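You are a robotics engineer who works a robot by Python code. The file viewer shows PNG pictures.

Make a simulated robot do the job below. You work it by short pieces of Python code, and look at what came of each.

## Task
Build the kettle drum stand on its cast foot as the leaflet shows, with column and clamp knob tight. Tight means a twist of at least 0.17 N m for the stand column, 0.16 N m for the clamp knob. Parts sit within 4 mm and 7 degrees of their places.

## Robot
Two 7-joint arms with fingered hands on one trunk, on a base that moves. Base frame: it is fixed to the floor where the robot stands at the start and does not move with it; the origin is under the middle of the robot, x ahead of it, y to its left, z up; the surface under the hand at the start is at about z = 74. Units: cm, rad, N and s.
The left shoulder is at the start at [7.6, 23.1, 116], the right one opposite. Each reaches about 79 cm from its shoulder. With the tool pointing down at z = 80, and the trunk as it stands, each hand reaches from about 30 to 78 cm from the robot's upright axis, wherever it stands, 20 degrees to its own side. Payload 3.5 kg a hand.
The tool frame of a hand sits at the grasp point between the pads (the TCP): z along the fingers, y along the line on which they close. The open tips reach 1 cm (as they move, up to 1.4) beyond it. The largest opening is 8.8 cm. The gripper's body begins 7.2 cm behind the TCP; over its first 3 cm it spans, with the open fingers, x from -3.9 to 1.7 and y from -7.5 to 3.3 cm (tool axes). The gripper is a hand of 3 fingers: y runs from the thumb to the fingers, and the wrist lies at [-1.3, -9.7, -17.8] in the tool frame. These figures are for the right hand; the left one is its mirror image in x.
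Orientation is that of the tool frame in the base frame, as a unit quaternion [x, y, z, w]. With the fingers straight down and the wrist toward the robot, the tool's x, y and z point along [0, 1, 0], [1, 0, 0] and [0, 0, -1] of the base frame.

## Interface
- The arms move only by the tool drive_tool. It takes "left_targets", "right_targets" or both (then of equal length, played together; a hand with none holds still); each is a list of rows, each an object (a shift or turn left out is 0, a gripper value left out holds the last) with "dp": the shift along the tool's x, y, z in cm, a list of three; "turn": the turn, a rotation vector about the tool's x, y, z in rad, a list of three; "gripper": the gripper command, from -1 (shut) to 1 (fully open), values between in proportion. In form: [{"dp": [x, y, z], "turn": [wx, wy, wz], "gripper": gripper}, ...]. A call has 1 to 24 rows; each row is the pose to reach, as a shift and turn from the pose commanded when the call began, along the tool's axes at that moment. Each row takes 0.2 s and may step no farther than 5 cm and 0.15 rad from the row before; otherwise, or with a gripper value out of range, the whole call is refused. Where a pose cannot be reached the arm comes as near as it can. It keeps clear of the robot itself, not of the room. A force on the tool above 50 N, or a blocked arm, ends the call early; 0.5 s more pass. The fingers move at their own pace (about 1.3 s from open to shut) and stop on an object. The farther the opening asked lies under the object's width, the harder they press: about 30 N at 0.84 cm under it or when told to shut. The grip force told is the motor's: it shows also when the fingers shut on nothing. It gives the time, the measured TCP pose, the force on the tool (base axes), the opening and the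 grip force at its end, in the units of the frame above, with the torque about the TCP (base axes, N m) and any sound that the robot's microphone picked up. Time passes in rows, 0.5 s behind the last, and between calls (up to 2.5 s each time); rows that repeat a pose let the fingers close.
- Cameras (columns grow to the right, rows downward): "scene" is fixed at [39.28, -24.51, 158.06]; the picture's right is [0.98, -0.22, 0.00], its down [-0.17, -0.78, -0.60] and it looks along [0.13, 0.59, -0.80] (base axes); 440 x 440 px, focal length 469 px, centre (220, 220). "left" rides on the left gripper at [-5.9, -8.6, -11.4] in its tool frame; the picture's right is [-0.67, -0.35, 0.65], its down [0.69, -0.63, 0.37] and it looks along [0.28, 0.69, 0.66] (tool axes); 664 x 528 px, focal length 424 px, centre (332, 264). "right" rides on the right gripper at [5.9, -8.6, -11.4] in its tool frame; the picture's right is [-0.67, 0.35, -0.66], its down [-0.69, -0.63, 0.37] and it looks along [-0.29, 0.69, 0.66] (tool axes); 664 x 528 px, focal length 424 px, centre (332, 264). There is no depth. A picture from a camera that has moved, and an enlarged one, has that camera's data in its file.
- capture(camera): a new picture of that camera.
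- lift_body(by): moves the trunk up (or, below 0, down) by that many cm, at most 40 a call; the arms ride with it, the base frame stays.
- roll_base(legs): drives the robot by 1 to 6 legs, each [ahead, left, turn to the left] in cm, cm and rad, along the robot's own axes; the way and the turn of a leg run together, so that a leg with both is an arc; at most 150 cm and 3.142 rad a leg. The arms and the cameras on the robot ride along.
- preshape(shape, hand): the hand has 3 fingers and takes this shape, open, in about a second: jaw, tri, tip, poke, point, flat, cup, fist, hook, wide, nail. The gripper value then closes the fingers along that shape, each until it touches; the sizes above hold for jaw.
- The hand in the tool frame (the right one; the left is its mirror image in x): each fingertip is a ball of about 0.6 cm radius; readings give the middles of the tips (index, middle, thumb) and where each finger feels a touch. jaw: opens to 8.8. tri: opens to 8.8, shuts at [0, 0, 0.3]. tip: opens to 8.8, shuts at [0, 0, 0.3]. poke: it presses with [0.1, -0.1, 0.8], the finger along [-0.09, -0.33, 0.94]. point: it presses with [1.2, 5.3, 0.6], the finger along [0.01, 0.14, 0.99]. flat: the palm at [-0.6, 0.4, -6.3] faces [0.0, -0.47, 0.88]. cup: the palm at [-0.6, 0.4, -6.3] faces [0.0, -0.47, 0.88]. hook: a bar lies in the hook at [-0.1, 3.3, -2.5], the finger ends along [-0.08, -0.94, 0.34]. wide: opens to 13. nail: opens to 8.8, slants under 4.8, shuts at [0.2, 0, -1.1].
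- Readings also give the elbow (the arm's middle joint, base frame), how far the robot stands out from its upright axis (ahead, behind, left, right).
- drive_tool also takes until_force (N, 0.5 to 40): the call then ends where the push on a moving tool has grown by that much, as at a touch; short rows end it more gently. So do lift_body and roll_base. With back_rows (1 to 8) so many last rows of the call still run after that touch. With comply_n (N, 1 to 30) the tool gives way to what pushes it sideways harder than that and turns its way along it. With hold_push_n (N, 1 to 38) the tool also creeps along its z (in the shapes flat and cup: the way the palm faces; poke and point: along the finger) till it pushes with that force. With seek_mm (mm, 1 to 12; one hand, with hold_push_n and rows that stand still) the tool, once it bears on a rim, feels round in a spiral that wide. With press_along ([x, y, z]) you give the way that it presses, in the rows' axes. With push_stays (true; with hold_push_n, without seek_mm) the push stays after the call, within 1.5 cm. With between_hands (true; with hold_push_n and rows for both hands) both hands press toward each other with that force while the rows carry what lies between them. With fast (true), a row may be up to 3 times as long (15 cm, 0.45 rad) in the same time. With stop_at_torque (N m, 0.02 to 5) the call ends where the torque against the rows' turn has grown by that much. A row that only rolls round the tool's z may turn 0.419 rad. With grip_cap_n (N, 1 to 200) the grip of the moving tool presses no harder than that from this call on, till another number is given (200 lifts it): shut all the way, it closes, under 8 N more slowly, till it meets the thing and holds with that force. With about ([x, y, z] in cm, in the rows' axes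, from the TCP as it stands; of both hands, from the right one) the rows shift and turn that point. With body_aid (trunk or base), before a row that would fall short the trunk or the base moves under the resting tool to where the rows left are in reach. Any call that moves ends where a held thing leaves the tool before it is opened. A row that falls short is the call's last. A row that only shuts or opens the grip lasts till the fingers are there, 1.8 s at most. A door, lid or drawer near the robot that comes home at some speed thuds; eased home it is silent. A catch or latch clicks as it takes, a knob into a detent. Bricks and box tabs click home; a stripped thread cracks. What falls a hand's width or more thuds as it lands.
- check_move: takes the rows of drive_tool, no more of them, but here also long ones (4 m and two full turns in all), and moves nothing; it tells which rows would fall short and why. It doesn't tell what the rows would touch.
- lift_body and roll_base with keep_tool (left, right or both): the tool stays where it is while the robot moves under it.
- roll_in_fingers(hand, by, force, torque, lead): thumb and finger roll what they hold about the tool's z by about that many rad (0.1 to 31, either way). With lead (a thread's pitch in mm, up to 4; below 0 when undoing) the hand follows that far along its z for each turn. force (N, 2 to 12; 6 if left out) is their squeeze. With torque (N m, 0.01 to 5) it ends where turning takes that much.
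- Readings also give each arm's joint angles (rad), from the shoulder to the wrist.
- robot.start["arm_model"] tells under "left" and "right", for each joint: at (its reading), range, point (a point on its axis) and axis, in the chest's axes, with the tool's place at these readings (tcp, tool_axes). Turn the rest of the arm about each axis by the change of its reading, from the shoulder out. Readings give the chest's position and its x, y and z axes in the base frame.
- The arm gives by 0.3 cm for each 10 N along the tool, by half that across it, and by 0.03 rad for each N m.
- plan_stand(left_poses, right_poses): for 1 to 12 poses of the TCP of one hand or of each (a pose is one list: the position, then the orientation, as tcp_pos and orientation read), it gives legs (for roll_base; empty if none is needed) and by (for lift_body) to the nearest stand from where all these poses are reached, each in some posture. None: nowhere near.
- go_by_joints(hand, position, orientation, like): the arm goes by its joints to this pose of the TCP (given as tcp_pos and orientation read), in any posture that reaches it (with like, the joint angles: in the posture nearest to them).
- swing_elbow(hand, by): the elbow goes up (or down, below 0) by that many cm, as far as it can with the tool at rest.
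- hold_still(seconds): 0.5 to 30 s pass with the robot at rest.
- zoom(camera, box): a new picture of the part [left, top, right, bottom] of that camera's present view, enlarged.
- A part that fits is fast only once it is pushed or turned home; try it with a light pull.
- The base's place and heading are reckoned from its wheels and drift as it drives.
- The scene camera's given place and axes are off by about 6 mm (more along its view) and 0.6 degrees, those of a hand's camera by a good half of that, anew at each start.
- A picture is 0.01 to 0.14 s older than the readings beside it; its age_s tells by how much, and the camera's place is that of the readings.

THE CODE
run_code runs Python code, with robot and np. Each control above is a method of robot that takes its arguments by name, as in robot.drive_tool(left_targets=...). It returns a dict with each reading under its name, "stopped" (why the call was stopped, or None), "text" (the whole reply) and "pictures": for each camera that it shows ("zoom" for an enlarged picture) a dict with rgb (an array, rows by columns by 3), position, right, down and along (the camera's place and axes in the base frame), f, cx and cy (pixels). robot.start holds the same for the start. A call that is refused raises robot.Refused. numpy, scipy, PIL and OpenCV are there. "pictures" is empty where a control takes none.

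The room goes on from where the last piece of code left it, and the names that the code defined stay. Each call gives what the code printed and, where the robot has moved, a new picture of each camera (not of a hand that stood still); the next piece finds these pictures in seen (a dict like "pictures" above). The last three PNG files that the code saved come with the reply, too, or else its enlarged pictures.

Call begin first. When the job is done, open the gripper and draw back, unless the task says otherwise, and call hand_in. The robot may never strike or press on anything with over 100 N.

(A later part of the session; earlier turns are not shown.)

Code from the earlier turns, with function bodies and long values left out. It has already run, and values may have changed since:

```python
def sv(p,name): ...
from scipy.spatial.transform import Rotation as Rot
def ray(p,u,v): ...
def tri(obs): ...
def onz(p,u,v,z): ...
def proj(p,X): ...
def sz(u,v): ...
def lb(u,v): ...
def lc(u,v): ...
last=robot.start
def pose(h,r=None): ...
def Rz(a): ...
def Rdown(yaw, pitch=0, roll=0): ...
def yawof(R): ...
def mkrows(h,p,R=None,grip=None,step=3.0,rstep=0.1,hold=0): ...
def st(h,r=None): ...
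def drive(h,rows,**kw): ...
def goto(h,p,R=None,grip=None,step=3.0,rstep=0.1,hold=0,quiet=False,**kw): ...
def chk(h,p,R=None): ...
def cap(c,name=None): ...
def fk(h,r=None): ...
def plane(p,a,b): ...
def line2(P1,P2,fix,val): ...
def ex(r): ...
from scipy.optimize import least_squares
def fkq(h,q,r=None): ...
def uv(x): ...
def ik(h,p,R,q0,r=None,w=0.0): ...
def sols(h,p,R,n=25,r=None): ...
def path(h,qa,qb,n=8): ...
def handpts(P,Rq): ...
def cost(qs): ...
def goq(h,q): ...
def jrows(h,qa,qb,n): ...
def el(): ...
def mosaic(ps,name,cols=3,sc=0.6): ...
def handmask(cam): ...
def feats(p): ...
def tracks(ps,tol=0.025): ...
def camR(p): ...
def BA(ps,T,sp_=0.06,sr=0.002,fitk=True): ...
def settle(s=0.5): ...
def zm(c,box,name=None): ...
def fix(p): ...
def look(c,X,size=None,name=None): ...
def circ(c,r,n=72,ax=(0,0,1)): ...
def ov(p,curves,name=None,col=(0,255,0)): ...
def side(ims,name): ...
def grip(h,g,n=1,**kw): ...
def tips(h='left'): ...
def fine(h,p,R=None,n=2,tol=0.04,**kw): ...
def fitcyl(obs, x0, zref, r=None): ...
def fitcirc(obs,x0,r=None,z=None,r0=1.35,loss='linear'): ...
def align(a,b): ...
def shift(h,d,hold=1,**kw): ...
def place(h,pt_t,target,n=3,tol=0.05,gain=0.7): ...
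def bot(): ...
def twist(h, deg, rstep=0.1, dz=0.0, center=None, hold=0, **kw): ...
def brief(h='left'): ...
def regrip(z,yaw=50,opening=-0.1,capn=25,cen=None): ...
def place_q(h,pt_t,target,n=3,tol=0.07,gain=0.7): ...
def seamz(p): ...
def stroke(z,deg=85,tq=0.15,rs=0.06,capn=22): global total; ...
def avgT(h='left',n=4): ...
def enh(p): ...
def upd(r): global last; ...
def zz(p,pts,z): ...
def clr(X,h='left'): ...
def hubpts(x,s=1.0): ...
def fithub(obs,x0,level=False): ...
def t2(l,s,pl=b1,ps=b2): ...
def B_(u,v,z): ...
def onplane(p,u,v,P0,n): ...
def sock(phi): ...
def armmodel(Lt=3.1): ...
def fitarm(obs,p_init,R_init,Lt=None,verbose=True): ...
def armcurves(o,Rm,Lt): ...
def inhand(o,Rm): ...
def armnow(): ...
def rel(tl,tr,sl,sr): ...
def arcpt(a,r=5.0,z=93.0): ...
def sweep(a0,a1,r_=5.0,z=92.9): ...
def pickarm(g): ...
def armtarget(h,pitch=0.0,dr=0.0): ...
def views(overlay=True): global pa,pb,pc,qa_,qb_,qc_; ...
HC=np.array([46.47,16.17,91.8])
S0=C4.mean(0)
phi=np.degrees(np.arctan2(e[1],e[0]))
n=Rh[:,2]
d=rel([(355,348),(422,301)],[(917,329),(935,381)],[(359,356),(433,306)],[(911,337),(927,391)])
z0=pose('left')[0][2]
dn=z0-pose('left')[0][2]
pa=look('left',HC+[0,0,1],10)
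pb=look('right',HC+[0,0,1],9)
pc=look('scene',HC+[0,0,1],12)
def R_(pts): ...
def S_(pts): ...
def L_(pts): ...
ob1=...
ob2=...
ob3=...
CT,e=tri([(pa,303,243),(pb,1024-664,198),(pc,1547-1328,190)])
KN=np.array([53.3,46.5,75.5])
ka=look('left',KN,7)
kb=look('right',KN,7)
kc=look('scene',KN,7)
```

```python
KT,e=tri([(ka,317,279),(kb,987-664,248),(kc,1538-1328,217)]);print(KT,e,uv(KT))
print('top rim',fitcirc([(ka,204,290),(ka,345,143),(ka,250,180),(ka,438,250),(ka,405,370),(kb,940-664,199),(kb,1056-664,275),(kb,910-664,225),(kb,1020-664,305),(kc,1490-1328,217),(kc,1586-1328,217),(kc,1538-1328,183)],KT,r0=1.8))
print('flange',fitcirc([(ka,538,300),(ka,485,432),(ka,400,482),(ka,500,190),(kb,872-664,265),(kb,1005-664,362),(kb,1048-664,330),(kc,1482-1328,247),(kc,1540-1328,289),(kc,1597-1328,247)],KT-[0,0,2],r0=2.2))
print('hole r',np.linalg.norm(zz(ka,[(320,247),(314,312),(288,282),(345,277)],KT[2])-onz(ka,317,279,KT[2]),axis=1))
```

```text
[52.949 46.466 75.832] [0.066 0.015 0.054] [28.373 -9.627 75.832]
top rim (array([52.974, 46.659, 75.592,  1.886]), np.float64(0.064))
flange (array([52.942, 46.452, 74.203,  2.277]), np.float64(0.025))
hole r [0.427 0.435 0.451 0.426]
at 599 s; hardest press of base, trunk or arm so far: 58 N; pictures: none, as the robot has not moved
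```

```python
grip('left',0.3)
gk=np.array([52.95,46.46,75.5]);Rk=Rdown(40)
chk('left',gk,Rk)
r=goto('left',gk+[0,0,3],Rk,step=1,hold=1,until_force=3);el()
place('left',np.zeros(3),gk+[0,0,2.5],gain=0.6,tol=0.08)
r=shift('left',gk-pose('left')[0],step=0.3,until_force=3);brief();st('left');tips()
ka=look('left',KT,8);kb=look('right',KT,8);kc=look('scene',KT,8);side([ka,kb,kc],'a.png')
```

```text
every row is in reach
left fingertips at the last pose, as now bent (base frame): [[56.0, 48.0, 75.2], [55.0, 49.2, 75.3], [50.2, 44.2, 75.3]]
left t=603.4 p=[53.05 46.48 78.58] yaw=39.9 z=[ 0.001  0.002 -1.   ] F=[0.0, 0.4, -0.4] T=[0.0, -0.02, 0.01] open=5.83 gf=0.0 elbow=[24.09, 31.34, 114.58] q=[1.363, 1.178, -1.958, 1.096, 1.4, -0.368, 1.114] stopped=None
  elbow uvz [ -3.9 -13.7 114.6]  
  point at [52.89 46.33 77.93]
  p=[52.88 46.56 75.53] yaw=39.9 F=[-0.3, 0.2, -0.2] T=[0.0, 0.0, 0.04] op=5.83 gf=0.0    []
left t=607.8 p=[52.88 46.56 75.53] yaw=39.9 z=[ 0.001  0.002 -1.   ] F=[-0.3, 0.2, -0.2] T=[0.0, 0.0, 0.04] open=5.83 gf=0.0 elbow=[25.18, 30.42, 112.29] q=[1.314, 1.105, -1.991, 1.004, 1.405, -0.297, 1.107] stopped=None
  tips [[-0.79, 3.4, 0.4], [0.62, 3.42, 0.26], [-0.08, -3.59, 0.35]] open 5.83 gf 0.0 []
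at 608 s; hardest press of base, trunk or arm so far: 58 N; pictures: scene, left, a.png
```

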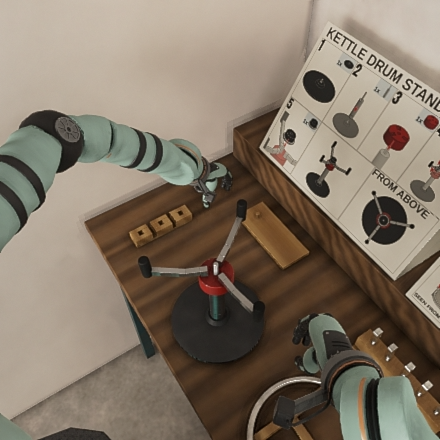

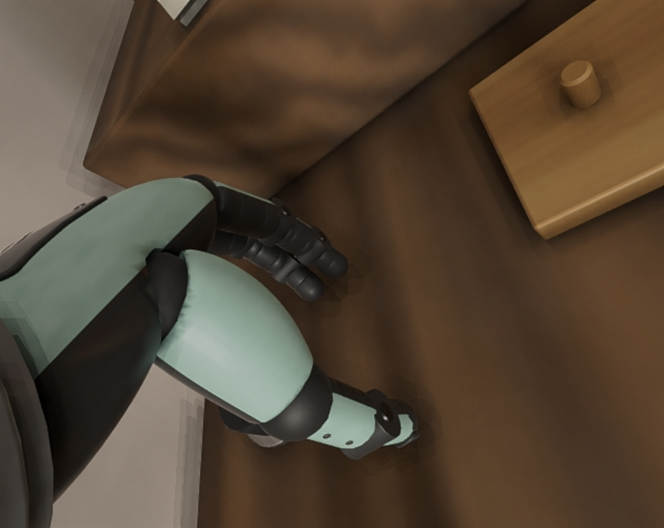

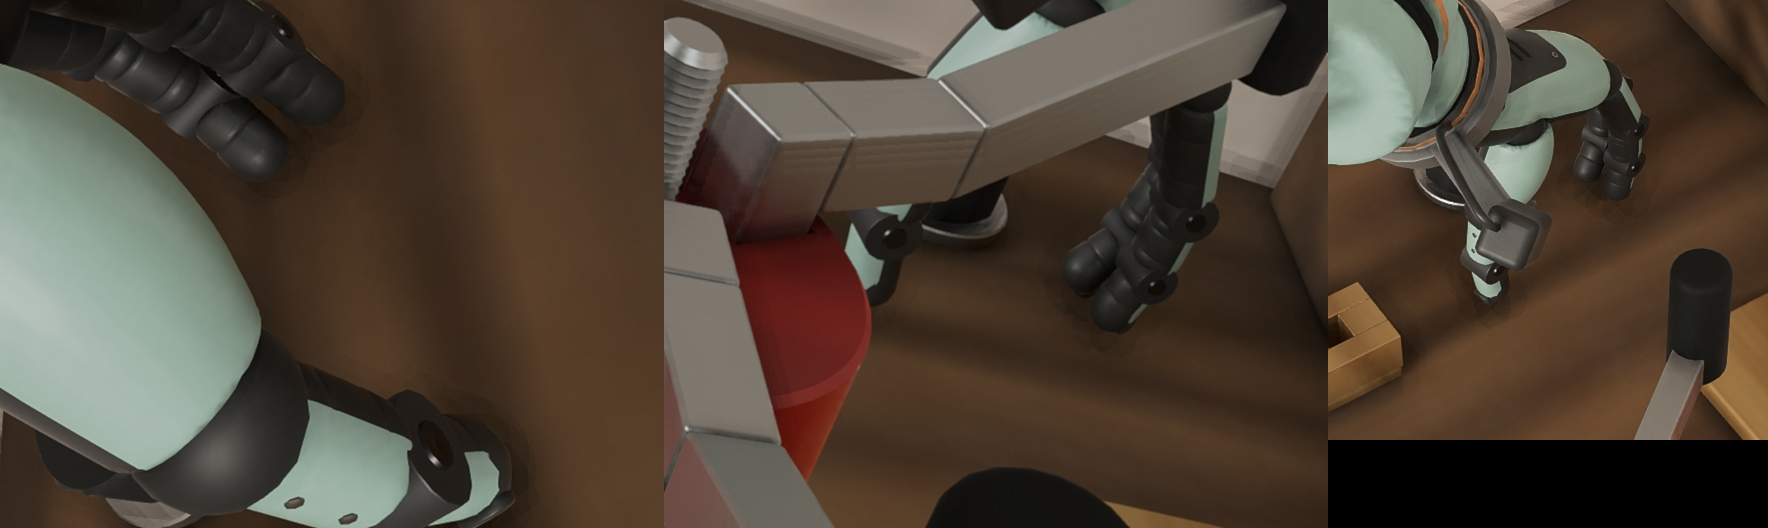

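```python
print(last['text'])
r=shift('left',[0,0,8],step=0.8,hold=2,until_force=4);st('left');el()
K2=np.array([50.3,50,75.5])
ka=look('left',K2,12);kb=look('right',K2,10);kc=look('scene',K2,12);side([ka,kb,kc],'a.png')
```

```text
t: 607.8
left_tcp_pos: [52.88, 46.56, 75.53]
left_orientation: [0.423, 0.906, 0.001, 0.0]
left_contact_force: [-0.3, 0.2, -0.2]
left_torque: [0.0, 0.0, 0.04]
left_opening: 5.83
left_gripper_force: 0.0
left_shape: tri
left_fingertips: [[-0.79, 3.4, 0.4], [0.62, 3.42, 0.26], [-0.08, -3.59, 0.35]]
left_joint angles: [1.314, 1.105, -1.991, 1.004, 1.405, -0.297, 1.107]
left_elbow: [25.18, 30.42, 112.29]
right_tcp_pos: [54.02, -2.03, 98.15]
right_orientation: [0.16, 0.975, 0.107, -0.113]
right_contact_force: [0.7, 0.2, -0.3]
right_torque: [0.01, -0.01, 0.02]
right_opening: 1.33
right_gripper_force: 0.1
right_shape: jaw
right_fingertips: [[0.49, 1.27, 0.36], [-0.92, 1.31, 0.34], [-0.02, -1.41, 0.11]]
right_joint angles: [1.438, 0.857, -1.227, 2.012, -2.213, 0.867, -2.578]
right_elbow: [58.53, -44.33, 114.15]
left joints allow a turn about the tool's z of: [0.0, -1.222]
trunk travel left (down, up): [-23.0, 22.5]
robot x, y, heading: [13.24, -21.3, 0.35]
stands out: [65.7, 26.0, 53.7, 43.0]
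chest position: [15.07, -20.54, 115.26]
chest axes: [[0.9299, 0.3408, -0.1383], [-0.3442, 0.9389, -0.0011], [0.1294, 0.0486, 0.9904]]
hardest press of base, trunk or arm so far: 58 N
stops so far: 1
left t=611.6 p=[52.81 46.59 83.43] yaw=40.4 z=[-0.     0.004 -1.   ] F=[0.0, -0.6, 0.8] T=[-0.01, 0.0, -0.01] open=5.83 gf=0.1 elbow=[22.48, 31.55, 117.8] q=[1.47, 1.278, -1.962, 1.215, 1.454, -0.468, 1.098] stopped=None
  elbow uvz [ -5.4 -13.  117.8]
at 612 s; hardest press of base, trunk or arm so far: 58 N; pictures: scene, left, a.png
```

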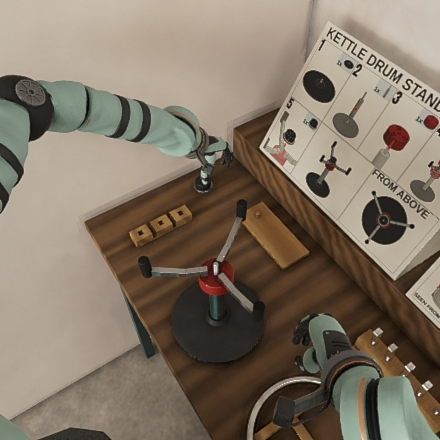

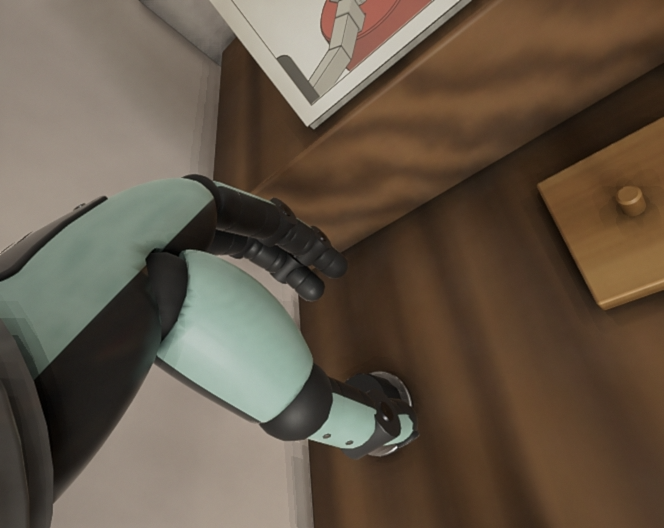

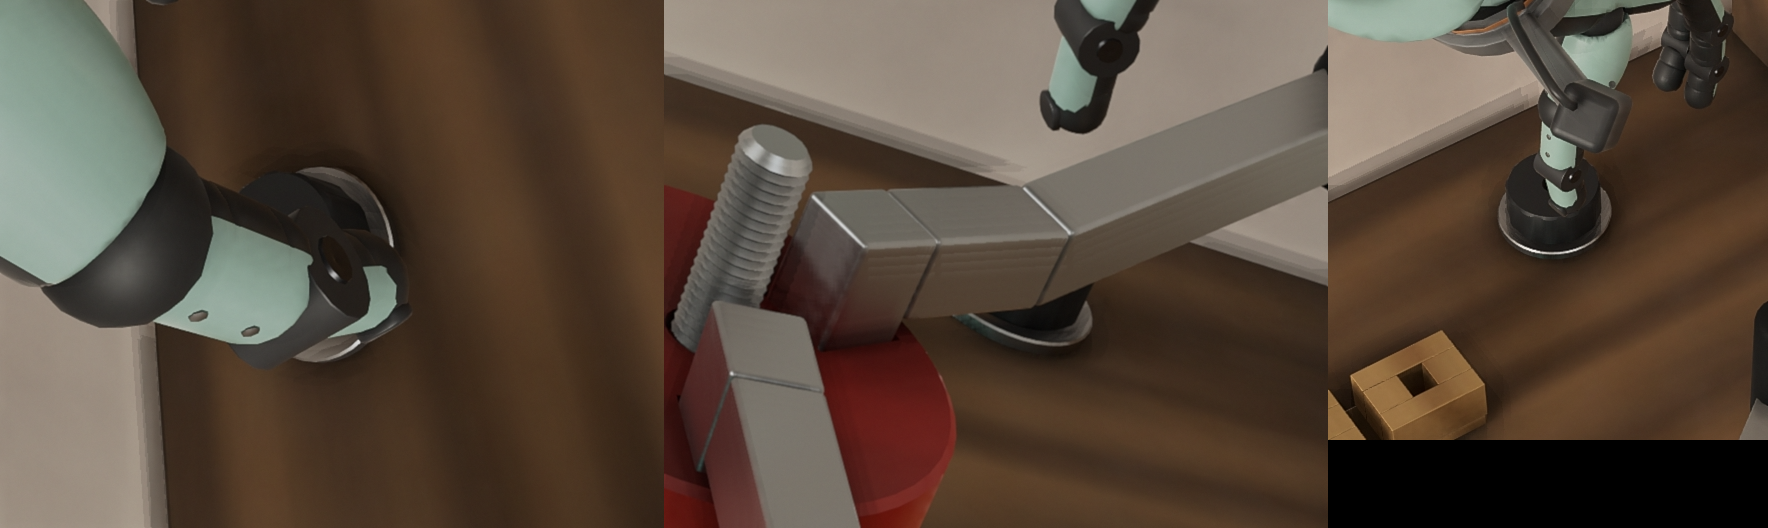

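```python
r=goto('left',[52,45,88],Rdown(60),step=1.2,rstep=0.06);el()
r=upd(robot.lift_body(by=-7,keep_tool='both'));st('left');st('right');ex(r);el()
r=goto('left',[48.5,48,84],Rdown(62),step=1.0,rstep=0.06,hold=2,until_force=4);el()
ka=look('left',K2,9);kc=look('scene',K2,10);side([ka,kc],'a.png')
```

```text
left t=613.4 p=[52.17 44.9  88.2 ] yaw=59.6 z=[ 0.  0. -1.] F=[-0.2, 0.5, 1.4] T=[-0.01, 0.01, 0.03] open=5.83 gf=0.0 elbow=[22.06, 31.74, 121.24] q=[1.649, 1.328, -2.026, 1.41, 1.367, -0.848, 1.709] stopped=None
  elbow uvz [ -5.7 -12.7 121.2]  
left t=615.2 p=[52.18 44.79 88.3 ] yaw=60.1 z=[ 0.002 -0.001 -1.   ] F=[0.2, -0.1, -0.2] T=[0.0, -0.02, -0.01] open=5.83 gf=0.0 elbow=[19.49, 33.15, 117.17] q=[1.888, 1.548, -1.974, 1.607, 1.463, -1.058, 1.672] stopped=None
right t=615.2 p=[54.11 -2.07 98.12] yaw=70.1 z=[-0.186  0.245 -0.952] F=[0.0, 0.2, 0.0] T=[0.01, -0.03, -0.04] open=1.33 gf=0.1 elbow=[61.23, -43.97, 110.85] q=[1.649, 0.944, -1.114, 2.121, -2.119, 1.023, -2.552] stopped=None
trunk travel left (down, up): [-16.0, 29.5] | robot x, y, heading: [13.24, -21.3, 0.35] | stands out: [63.5, 26.0, 56.2, 43.7] | chest position: [17.64, -19.65, 108.03]
  elbow uvz [ -7.6 -10.4 117.2]  
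left t=619.0 p=[48.51 48.14 83.73] yaw=61.4 z=[-0.001 -0.004 -1.   ] F=[0.7, 1.1, 0.1] T=[0.05, 0.0, -0.02] open=5.83 gf=0.1 elbow=[17.81, 33.5, 115.45] q=[1.763, 1.59, -1.99, 1.569, 1.367, -0.899, 1.639] stopped=None
  elbow uvz [ -9.1  -9.5 115.4]
at 619 s; hardest press of base, trunk or arm so far: 58 N; pictures: scene, left, a.png
```

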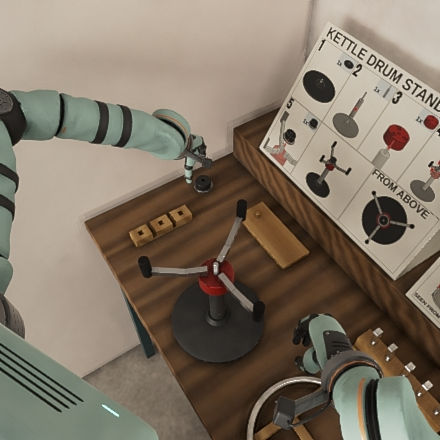

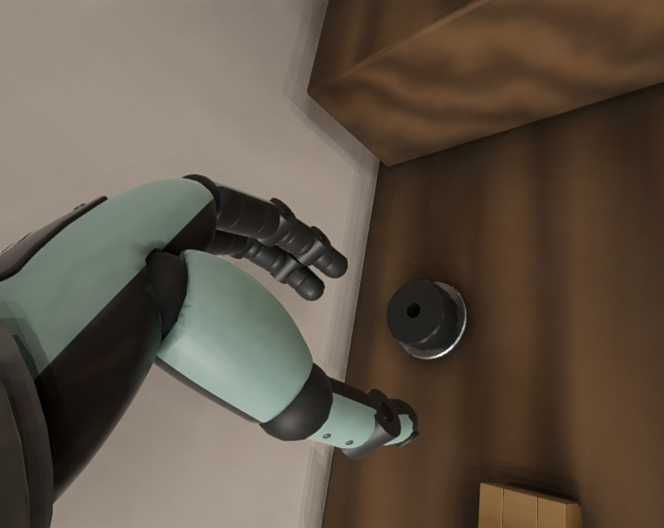

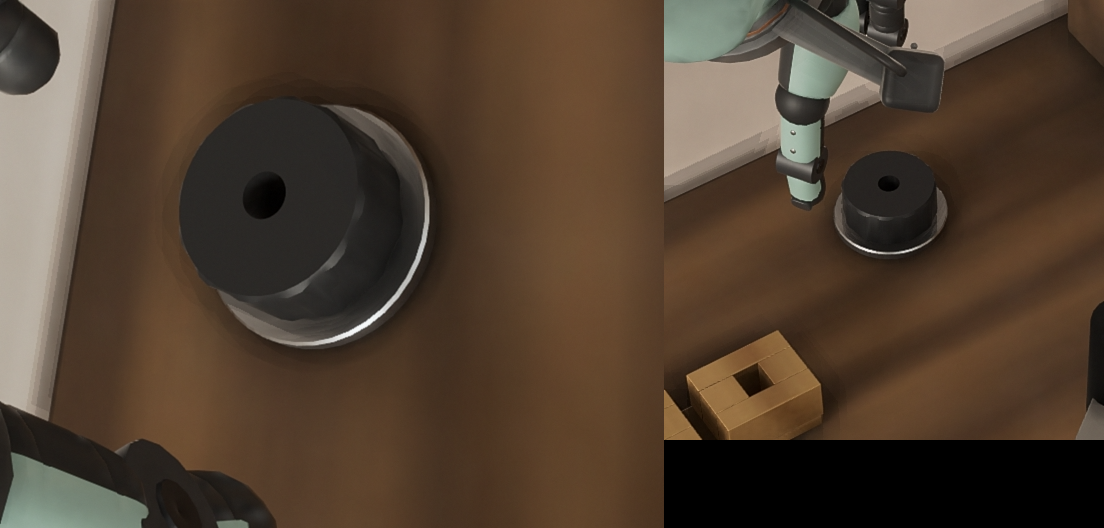

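```python
KT,e=tri([(ka,264,195),(kc,889-664,183)]);print(KT,e,uv(KT),onz(ka,264,195,75.85))
print('table edge',uv(onz(ka,115,10,73.9)),uv(onz(ka,52,410,73.9)))
gk=np.array([KT[0],KT[1],75.5]);Rk=Rdown(60)
grip('left',0.25)
def knobpx():
    p=look('scene',KT,10);a=np.asarray(p['rgb']).astype(float);m=(a.min(2)>190);m[:235]=0;m[275:]=0;m[:,:150]=0;m[:,290:]=0
    ys,xs=np.nonzero(m);return p,(xs.mean().round(1),ys.mean().round(1)) if len(xs) else None
ims=[]
for zt in (83,80,78):
    r=goto('left',[gk[0],gk[1],zt],Rk,step=0.6,rstep=0.04,hold=1);p,c=knobpx();ims.append(p);print(c)
ka=look('left',KT,9);side([ka]+ims,'a.png')
```

```text
[50.919 51.783 75.609] [0.042 0.042] [28.324 -3.936 75.609] [50.94  51.592 75.85 ]
table edge [33.45   1.655 73.9  ] [24.415  1.646 73.9  ]
left t=621.6 p=[50.89 51.78 83.08] yaw=60.5 z=[-0.001  0.004 -1.   ] F=[-0.6, 0.1, -0.5] T=[0.01, -0.03, -0.02] open=5.63 gf=0.0 elbow=[20.99, 33.46, 114.19] q=[1.698, 1.478, -1.962, 1.325, 1.485, -0.798, 1.429] stopped=None
None
left t=623.5 p=[50.85 51.85 80.12] yaw=59.9 z=[-0.002  0.001 -1.   ] F=[-0.4, 0.4, -0.6] T=[-0.02, 0.04, 0.0] open=5.63 gf=0.1 elbow=[22.01, 33.49, 112.56] q=[1.627, 1.433, -1.96, 1.288, 1.433, -0.726, 1.456] stopped=None
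None
left t=624.7 p=[51.16 51.75 77.86] yaw=60.0 z=[-0.002  0.001 -1.   ] F=[-0.4, -0.1, 0.0] T=[-0.01, 0.02, -0.04] open=5.63 gf=0.1 elbow=[22.97, 33.47, 111.58] q=[1.614, 1.393, -2.011, 1.258, 1.408, -0.668, 1.487] stopped=None
None
at 625 s; hardest press of base, trunk or arm so far: 58 N; pictures: scene, left, a.png
```

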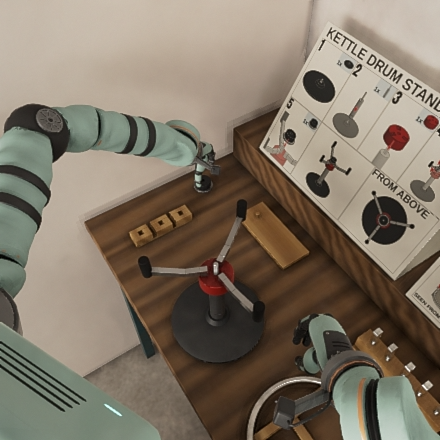

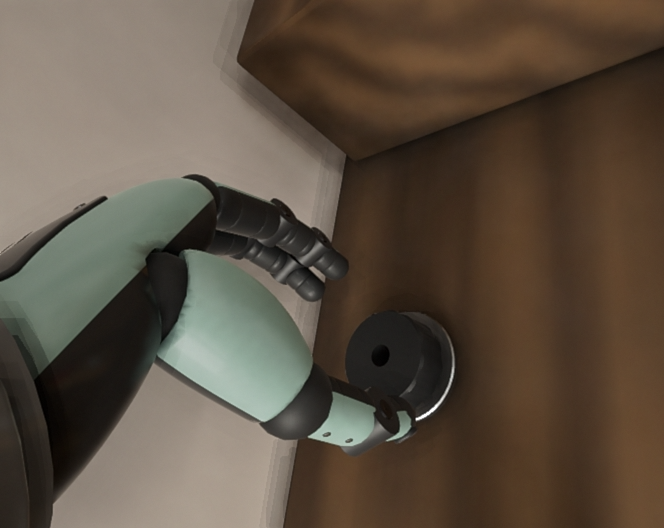

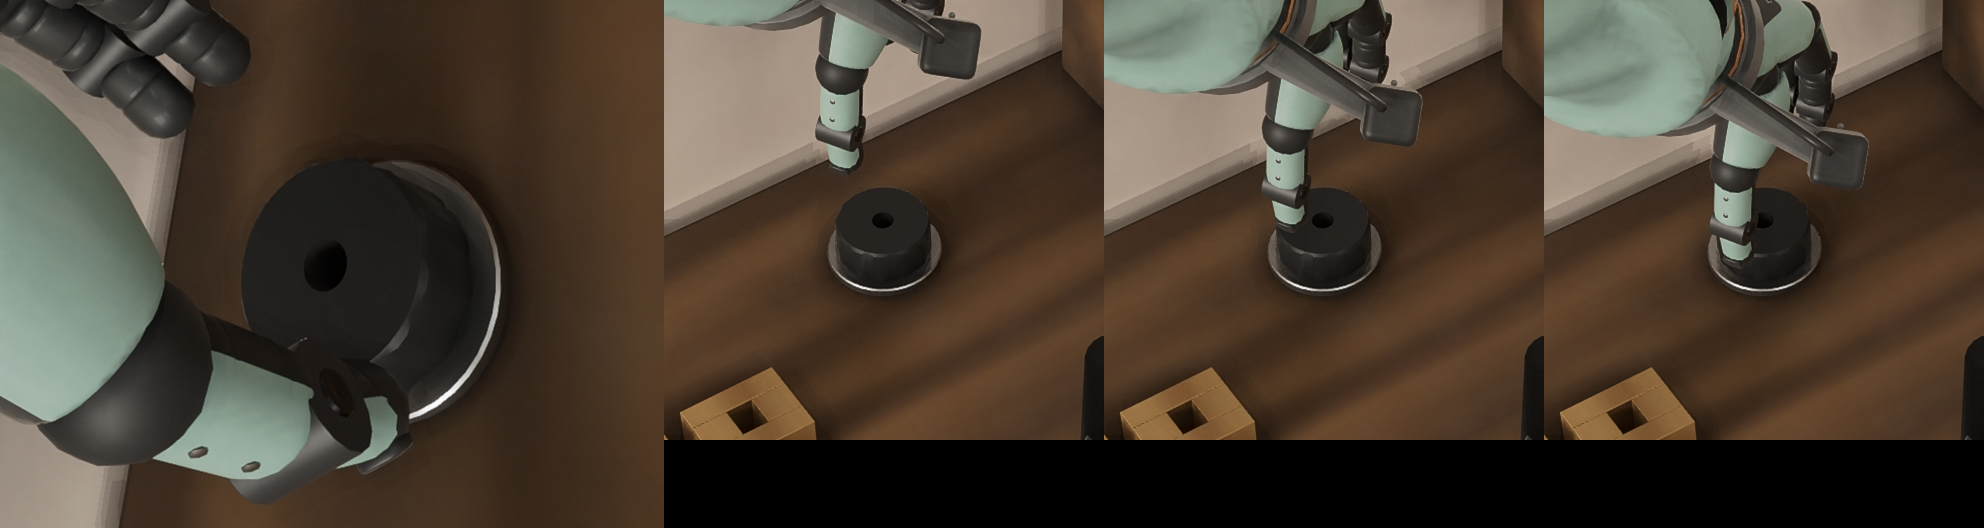

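```python
k=onz(ka,325,265,75.85);print(k,onz(ims[0],882-664,220,75.85))
gk=np.array([k[0],k[1],75.5])
p0=pose('left')[0]
shift('left',[(gk[0]-p0[0])*0.7,(gk[1]-p0[1])*0.7,-1.0],step=0.3,hold=1);brief();p1,_=knobpx()
p0=pose('left')[0]
r=shift('left',[(gk[0]-p0[0])*0.6,(gk[1]-p0[1])*0.6,75.5-p0[2]],step=0.25,hold=1,until_force=3);st('left');p2,_=knobpx()
ka=look('left',KT,9);side([ka,p1,p2],'a.png')
```

```text
[50.866 51.726 75.85 ] [50.808 51.584 75.85 ]
  p=[50.83 51.87 76.88] yaw=59.9 F=[-0.3, -0.3, -0.9] T=[0.02, -0.01, 0.01] op=5.63 gf=0.1    []
left t=627.3 p=[50.79 51.62 75.48] yaw=59.9 z=[-0.001 -0.002 -1.   ] F=[0.3, -0.5, -0.2] T=[0.01, -0.02, -0.01] open=5.63 gf=0.0 elbow=[23.66, 33.36, 110.37] q=[1.559, 1.36, -2.007, 1.23, 1.354, -0.623, 1.529] stopped=None
at 627 s; hardest press of base, trunk or arm so far: 58 N; pictures: scene, left, a.png
```

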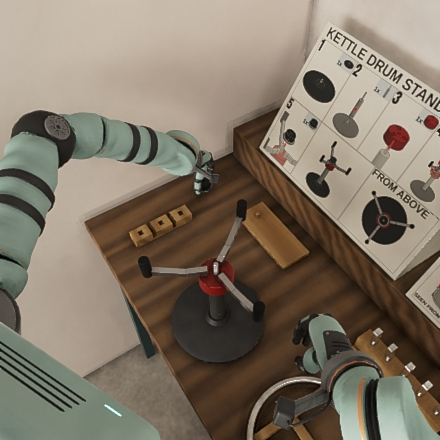

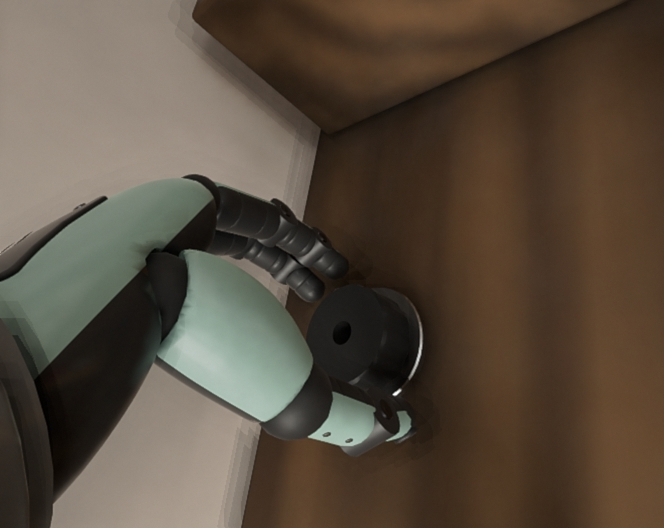

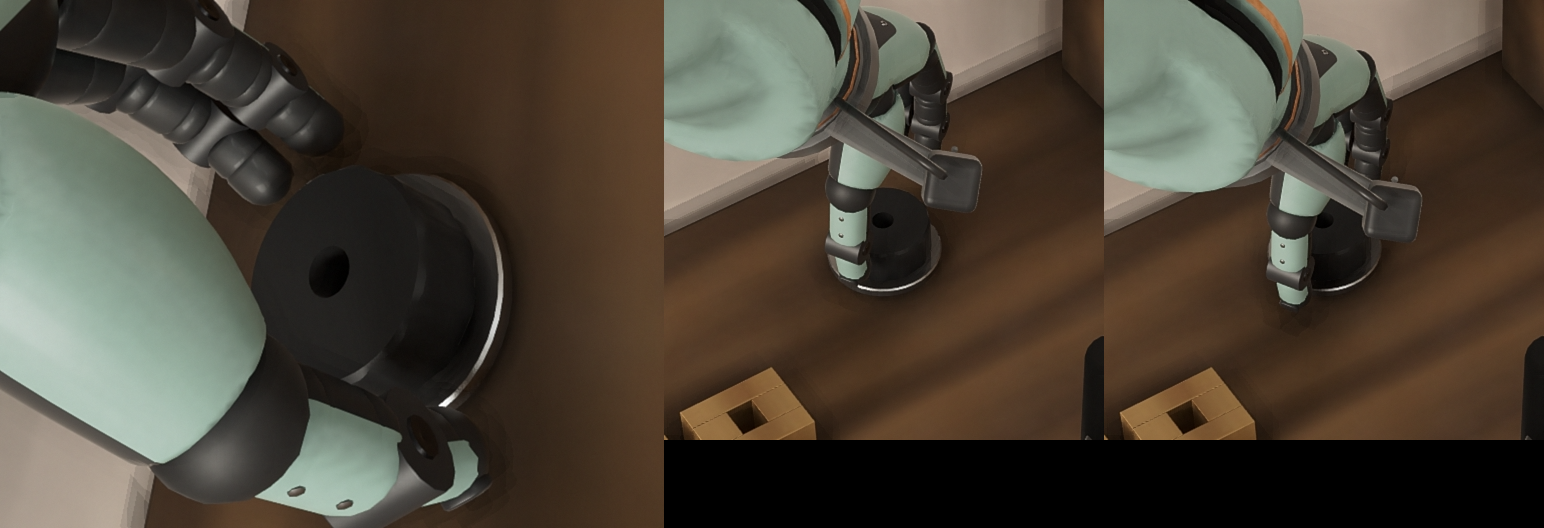

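```python
grip('left',-1,grip_cap_n=5);brief();tips()
grip('left',-1,2,grip_cap_n=11);brief();tips()
r=shift('left',[0,-0.3,4],step=0.5,hold=2);brief();tips()
p0=pose('left')[0]
ka=look('left',p0,9);kc=look('scene',p0,10);side([ka,kc],'a.png')
```

```text
p=[50.79 51.63 75.46] yaw=59.9 F=[0.05, 0.11, 0.2] T=[0.02, -0.01, -0.03] op=3.12 gf=5.6    []
  tips [[-0.66, 2.0, 0.24], [0.68, 1.99, 0.26], [-0.04, -2.49, 0.36]] open 3.12 gf 5.6 [('left_touch', [[-0.59, 1.67, 0.25], [0.59, 1.67, 0.31], [0.1, -2.06, 0.33]])]
  p=[50.79 51.62 75.48] yaw=59.9 F=[0.02, -0.16, -0.36] T=[0.02, 0.04, 0.0] op=2.91 gf=10.7    []
  tips [[-0.73, 1.9, 0.43], [0.83, 1.97, 0.27], [0.04, -2.47, 0.3]] open 2.91 gf 10.7 [('left_touch', [[-0.55, 1.59, 0.42], [0.66, 1.61, 0.23], [0.09, -2.0, 0.25]])]
  p=[50.86 51.28 79.49] yaw=59.9 F=[0.45, 0.15, -0.28] T=[-0.02, -0.02, -0.02] op=2.91 gf=11.5    []
  tips [[-0.65, 1.82, 0.22], [0.79, 1.95, 0.37], [0.04, -2.47, 0.3]] open 2.91 gf 11.5 [('left_touch', [[-0.57, 1.44, 0.33], [0.72, 1.64, 0.36], [0.11, -2.03, 0.27]])]
at 632 s; hardest press of base, trunk or arm so far: 58 N; pictures: scene, left, a.png
```

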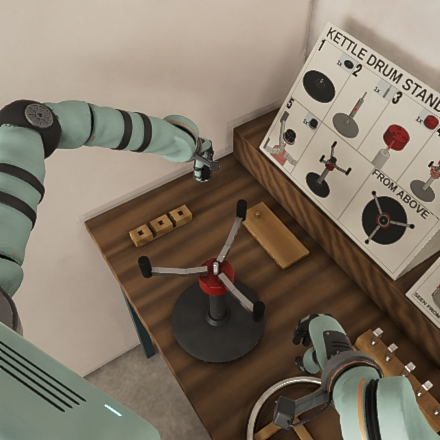

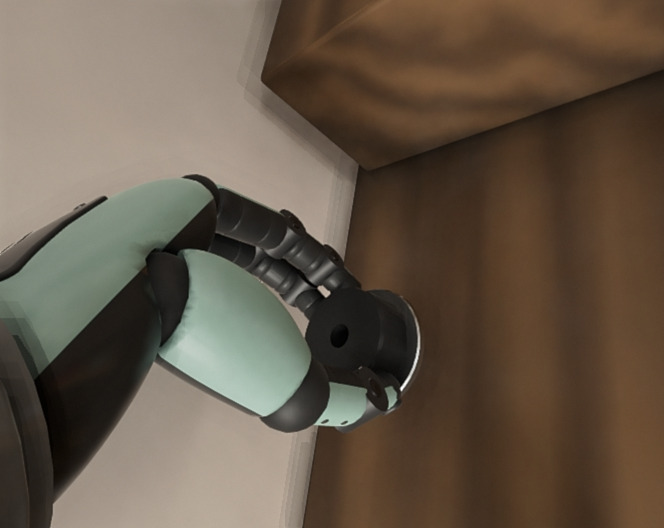

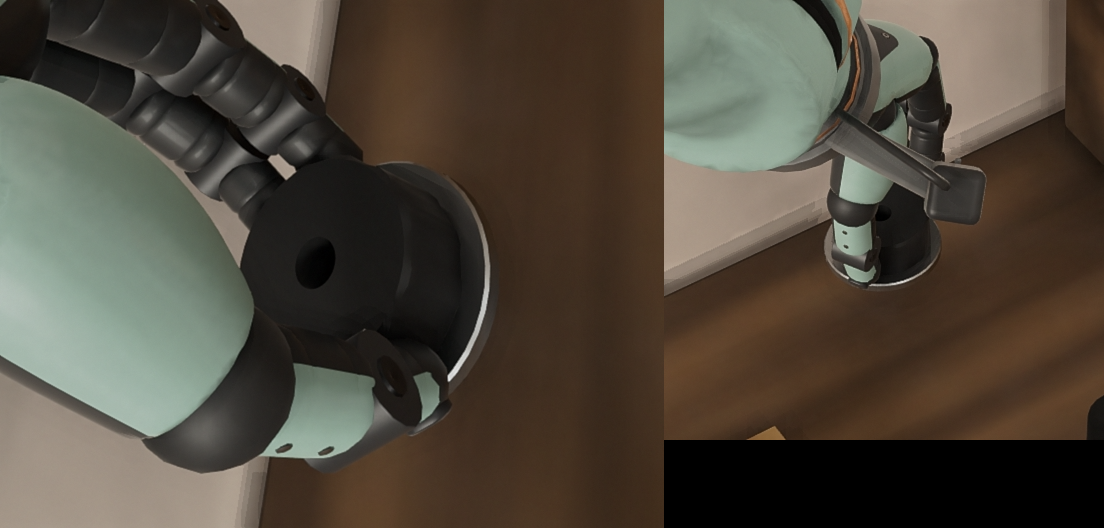

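```python
r=goto('left',[50.5,43,93],Rdown(55),step=1.5);el()
r=upd(robot.lift_body(by=9,keep_tool='right'));st('left');st('right');ex(r);el()
r=goto('left',[48,30,103],Rdown(45),step=2);el()
r=goto('left',[46.6,16.3,102],Rdown(35),step=1.8);el()
r=goto('left',[46.6,16.3,97.3],Rdown(35),step=0.8,hold=2,until_force=3);el();settle();tips()
p0=pose('left')[0]
pa=look('left',p0-[0,0,1],9);pb=look('right',p0-[0,0,1.5],8);pc=look('scene',p0-[0,0,1.5],10);side([pa,pb,pc],'a.png')
```

```text
left t=634.3 p=[50.48 43.07 92.98] yaw=55.4 z=[ 0.002 -0.001 -1.   ] F=[-0.6, 0.6, -1.0] T=[-0.01, -0.01, -0.01] open=2.91 gf=10.7 elbow=[15.76, 33.05, 118.29] q=[1.918, 1.667, -1.868, 1.728, 1.531, -1.164, 1.569] stopped=None
  elbow uvz [-11.2  -9.2 118.3]  
left t=636.4 p=[ 50.65  43.1  101.76] yaw=55.3 z=[ 0.001  0.004 -1.   ] F=[0.8, 0.1, -0.9] T=[-0.03, 0.0, -0.02] open=2.91 gf=10.7 elbow=[15.13, 32.9, 122.62] q=[1.285, 1.501, -1.206, 1.571, 1.499, -1.337, 1.517] stopped=None
right t=636.4 p=[54.07 -2.05 98.01] yaw=70.1 z=[-0.188  0.243 -0.952] F=[0.0, -0.8, 0.7] T=[-0.04, 0.02, 0.02] open=1.33 gf=0.1 elbow=[57.6, -44.75, 115.41] q=[1.37, 0.824, -1.262, 1.96, -2.232, 0.812, -2.595] stopped=None
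left_touch: [[-0.65, 1.51, 0.29], [0.66, 1.51, 0.3], [0.0, -2.01, 0.26]] | trunk travel left (down, up): [-25.5, 20.0] | robot x, y, heading: [13.24, -21.3, 0.35] | stands out: [60.8, 26.0, 57.1, 42.8] | chest position: [14.29, -20.79, 117.87]
  elbow uvz [-11.8  -9.2 122.6]  
left t=638.3 p=[ 47.68  29.96 103.45] yaw=44.7 z=[ 0.001  0.002 -1.   ] F=[0.0, 1.1, -0.8] T=[-0.02, 0.0, -0.05] open=2.92 gf=11.5 elbow=[12.37, 32.84, 124.43] q=[1.314, 1.606, -1.173, 2.07, 1.522, -1.485, 1.775] stopped=None
  elbow uvz [-14.4  -8.3 124.4]  
left t=640.4 p=[ 46.74  16.34 101.95] yaw=35.3 z=[ 0.004 -0.005 -1.   ] F=[-0.7, 0.8, -1.3] T=[0.03, 0.01, 0.02] open=2.91 gf=10.7 elbow=[17.87, 32.43, 123.13] q=[1.391, 1.412, -1.204, 2.367, 1.536, -1.742, 2.149] stopped=None
  elbow uvz [ -9.4 -10.6 123.1]  
left t=642.8 p=[46.62 16.13 97.2 ] yaw=34.8 z=[-0.008 -0.003 -1.   ] F=[0.1, 0.1, -0.6] T=[-0.02, 0.04, 0.0] open=2.74 gf=11.1 elbow=[18.5, 32.45, 120.74] q=[1.281, 1.361, -1.25, 2.356, 1.372, -1.7, 2.166] stopped=None
  elbow uvz [ -8.8 -10.8 120.7]  
  tips [[-0.78, 1.92, 0.41], [0.68, 2.07, 0.47], [-0.02, -2.4, 0.36]] open 2.74 gf 10.8 [('left_touch', [[-0.63, 1.59, 0.47], [0.74, 1.55, 0.35], [0.1, -2.01, 0.17]])]
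at 643 s; hardest press of base, trunk or arm so far: 58 N; pictures: scene, left, a.png
```

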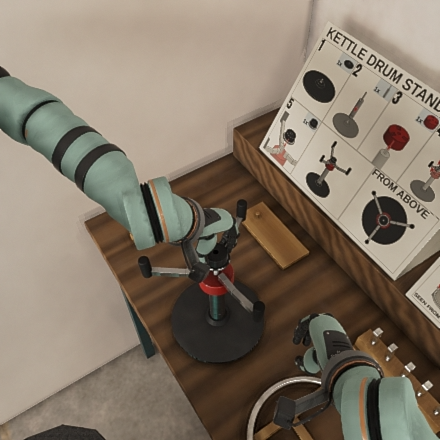

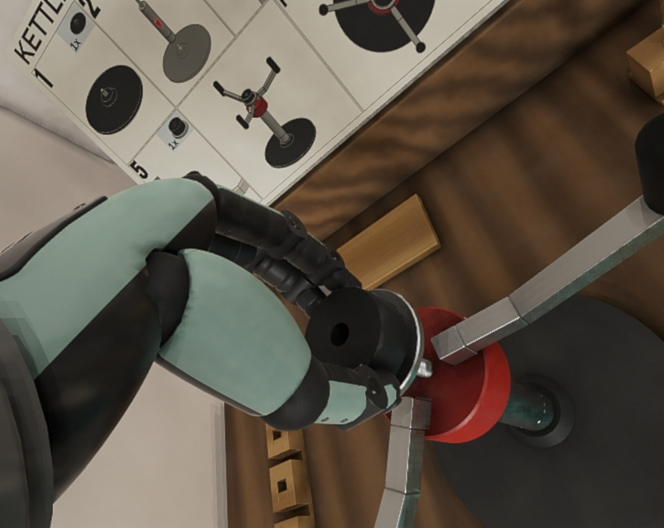

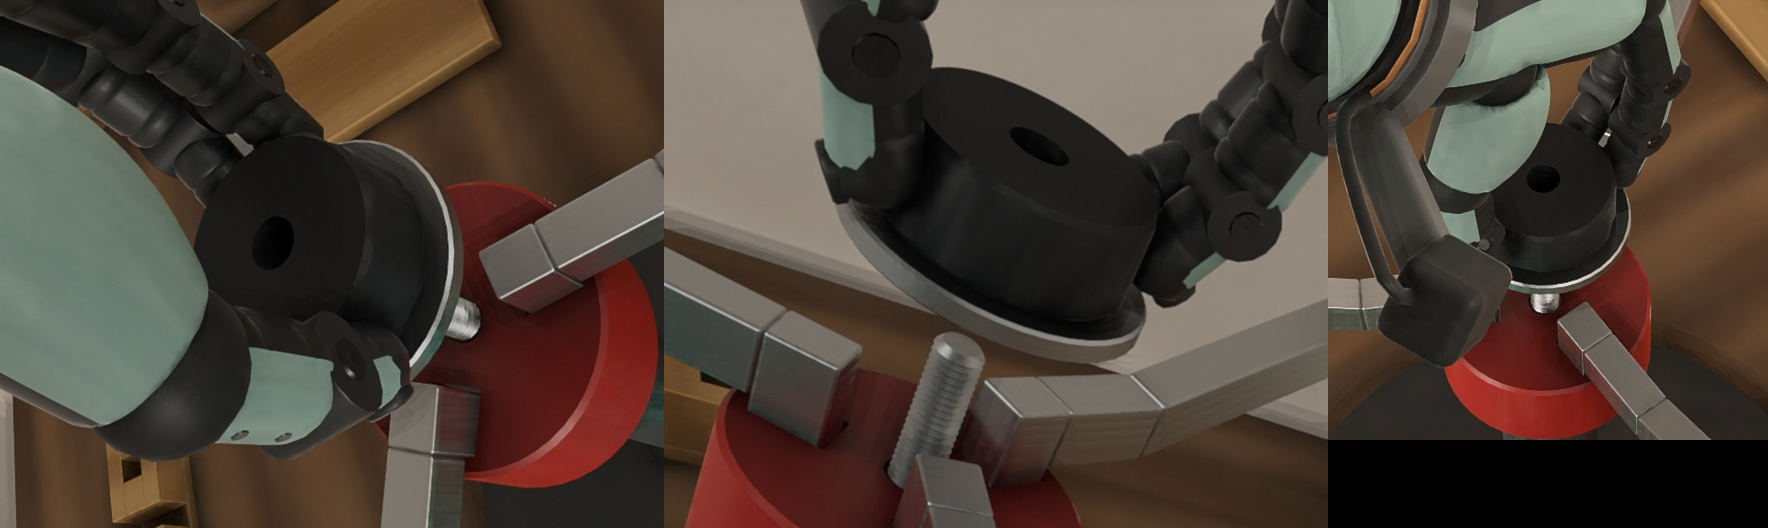

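```python
kt,e=tri([(pa,273,243),(pb,1039-664,146),(pc,1543-1328,179)]);print('top',kt,e)
rim=[(pa,375,144),(pa,420,172),(pa,447,225),(pa,450,280),(pa,430,345),(pb,842-664,208),(pb,890-664,255),(pb,960-664,303),(pb,1040-664,335),(pb,1100-664,344),(pb,1140-664,330),(pc,1520-1328,284),(pc,1560-1328,287),(pc,1605-1328,265),(pc,1630-1328,220)]
def fitknob(rim,tops,x0):
    rs=[ray(*o) for o in rim]
    def f(x):
        a=np.array([x[3],x[4],1]);a/=np.linalg.norm(a);out=[]
        for o,d in rs:
            P=o+d*((x[:3]-o)@a)/(d@a);out.append((np.linalg.norm(P-x[:3])-x[5])*abs(d@a)**.5)
        for p,u,v in tops:
            o,d=ray(p,u,v);out+=list(np.cross(x[:3]+a*x[6]-o,d))
        return np.array(out)
    s=least_squares(f,np.r_[x0,0,0,2.27,1.6]);print('flange c, slope, r, h',s.x,np.sqrt(np.mean(s.fun**2)).round(3));return s.x
xk=fitknob(rim,[(pa,273,243),(pb,1039-664,146),(pc,1543-1328,179)],kt-[0,0,1.6])
print('stud',onz(pb,959-664,346,94.22),'stud base',tri([(pa,466,322),(pc,1545-1328,302)]))
print(pose('left')[0])
```

```text
top [46.597 16.176 97.673] [0.052 0.024 0.062]
flange c, slope, r, h [46.56  16.218 96.004  0.012 -0.003  2.301  1.644] 0.031
stud [46.543 16.062 94.22 ] stud base (array([46.458, 16.067, 91.802]), array([0.016, 0.016]))
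[46.63 16.14 97.21]
at 643 s; hardest press of base, trunk or arm so far: 58 N; pictures: none, as the robot has not moved
```

```python
p0,Ra=pose('left');k_t=Ra.T@(np.array([46.56,16.21,95.72])-p0)
shift('left',[-0.03,-0.05,-0.9],step=0.2)
place('left',k_t,[46.50,16.13,94.6],n=4,tol=0.07,gain=0.55)
r=shift('left',[0,0,-1.5],step=0.1,hold=0,until_force=3.5);brief()
settle();brief();p0,Ra=pose('left');print('knob bottom',p0+Ra@k_t)
pa=look('left',p0-[0,0,1],9);pb=look('right',p0-[0,0,1.5],8);pc=look('scene',p0-[0,0,1.5],10);side([pa,pb,pc],'a.png')
```

```text
point at [46.6  16.11 94.78]
  p=[46.47 16.01 95.77] yaw=34.8 F=[0.0, 0.0, 0.5] T=[0.0, 0.0, -0.01] op=2.81 gf=10.9 stopped in row 7 (left hand): the force on the tool changed by as much as was asked; the commanded pose now lies on the row's line, as far along as the tool got   []
  p=[46.47 16.01 95.77] yaw=34.8 F=[0.41, -0.61, 0.73] T=[0.03, -0.01, -0.02] op=2.81 gf=10.3    []
knob bottom [46.4  16.08 94.28]
at 649 s; hardest press of base, trunk or arm so far: 58 N; pictures: scene, left, a.png
```

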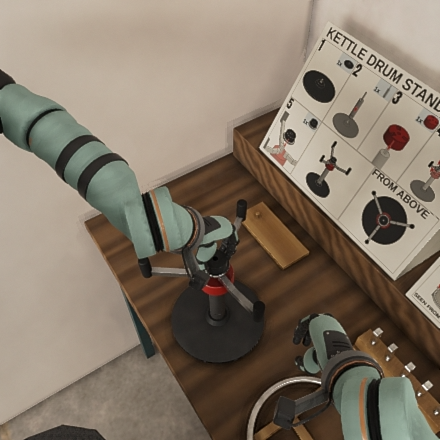

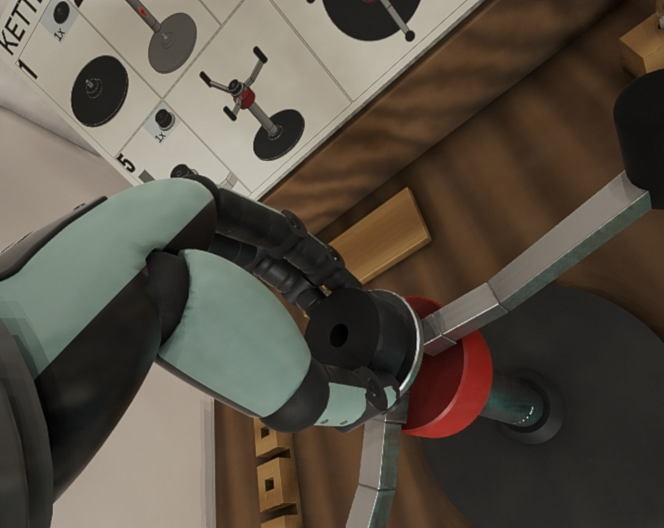

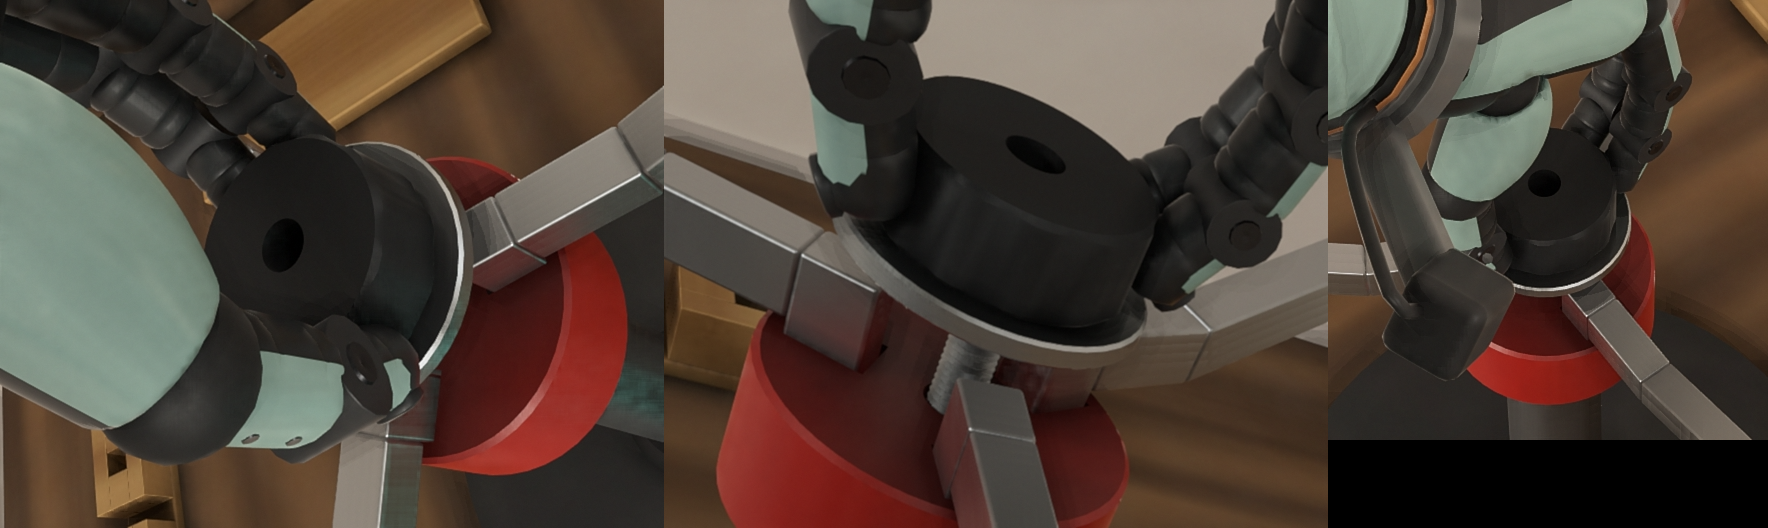

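```python
kt,e=tri([(pa,283,245),(pb,1035-664,155),(pc,1544-1328,184)]);print('top',kt,e,'stud via right',onz(pb,947-664,400,91.95))
r=shift('left',[0.12,0.06,0],step=0.03,hold=4,hold_push_n=2.5);brief()
p0,Ra=pose('left');print('knob bottom',p0+Ra@k_t)
pa=look('left',p0-[0,0,1],9);pb=look('right',p0-[0,0,1.5],8);pc=look('scene',p0-[0,0,1.5],10);side([pa,pb,pc],'a.png')
```

```text
top [46.431 15.929 96.177] [0.019 0.034 0.049] stud via right [46.504 15.606 91.95 ]
  p=[46.61 16.11 95.63] yaw=34.8 F=[-0.05, -0.37, 2.31] T=[0.02, 0.03, 0.01] op=2.88 gf=10.7    []
knob bottom [46.539 16.184 94.14 ]
at 652 s; hardest press of base, trunk or arm so far: 58 N; pictures: scene, a.png
```

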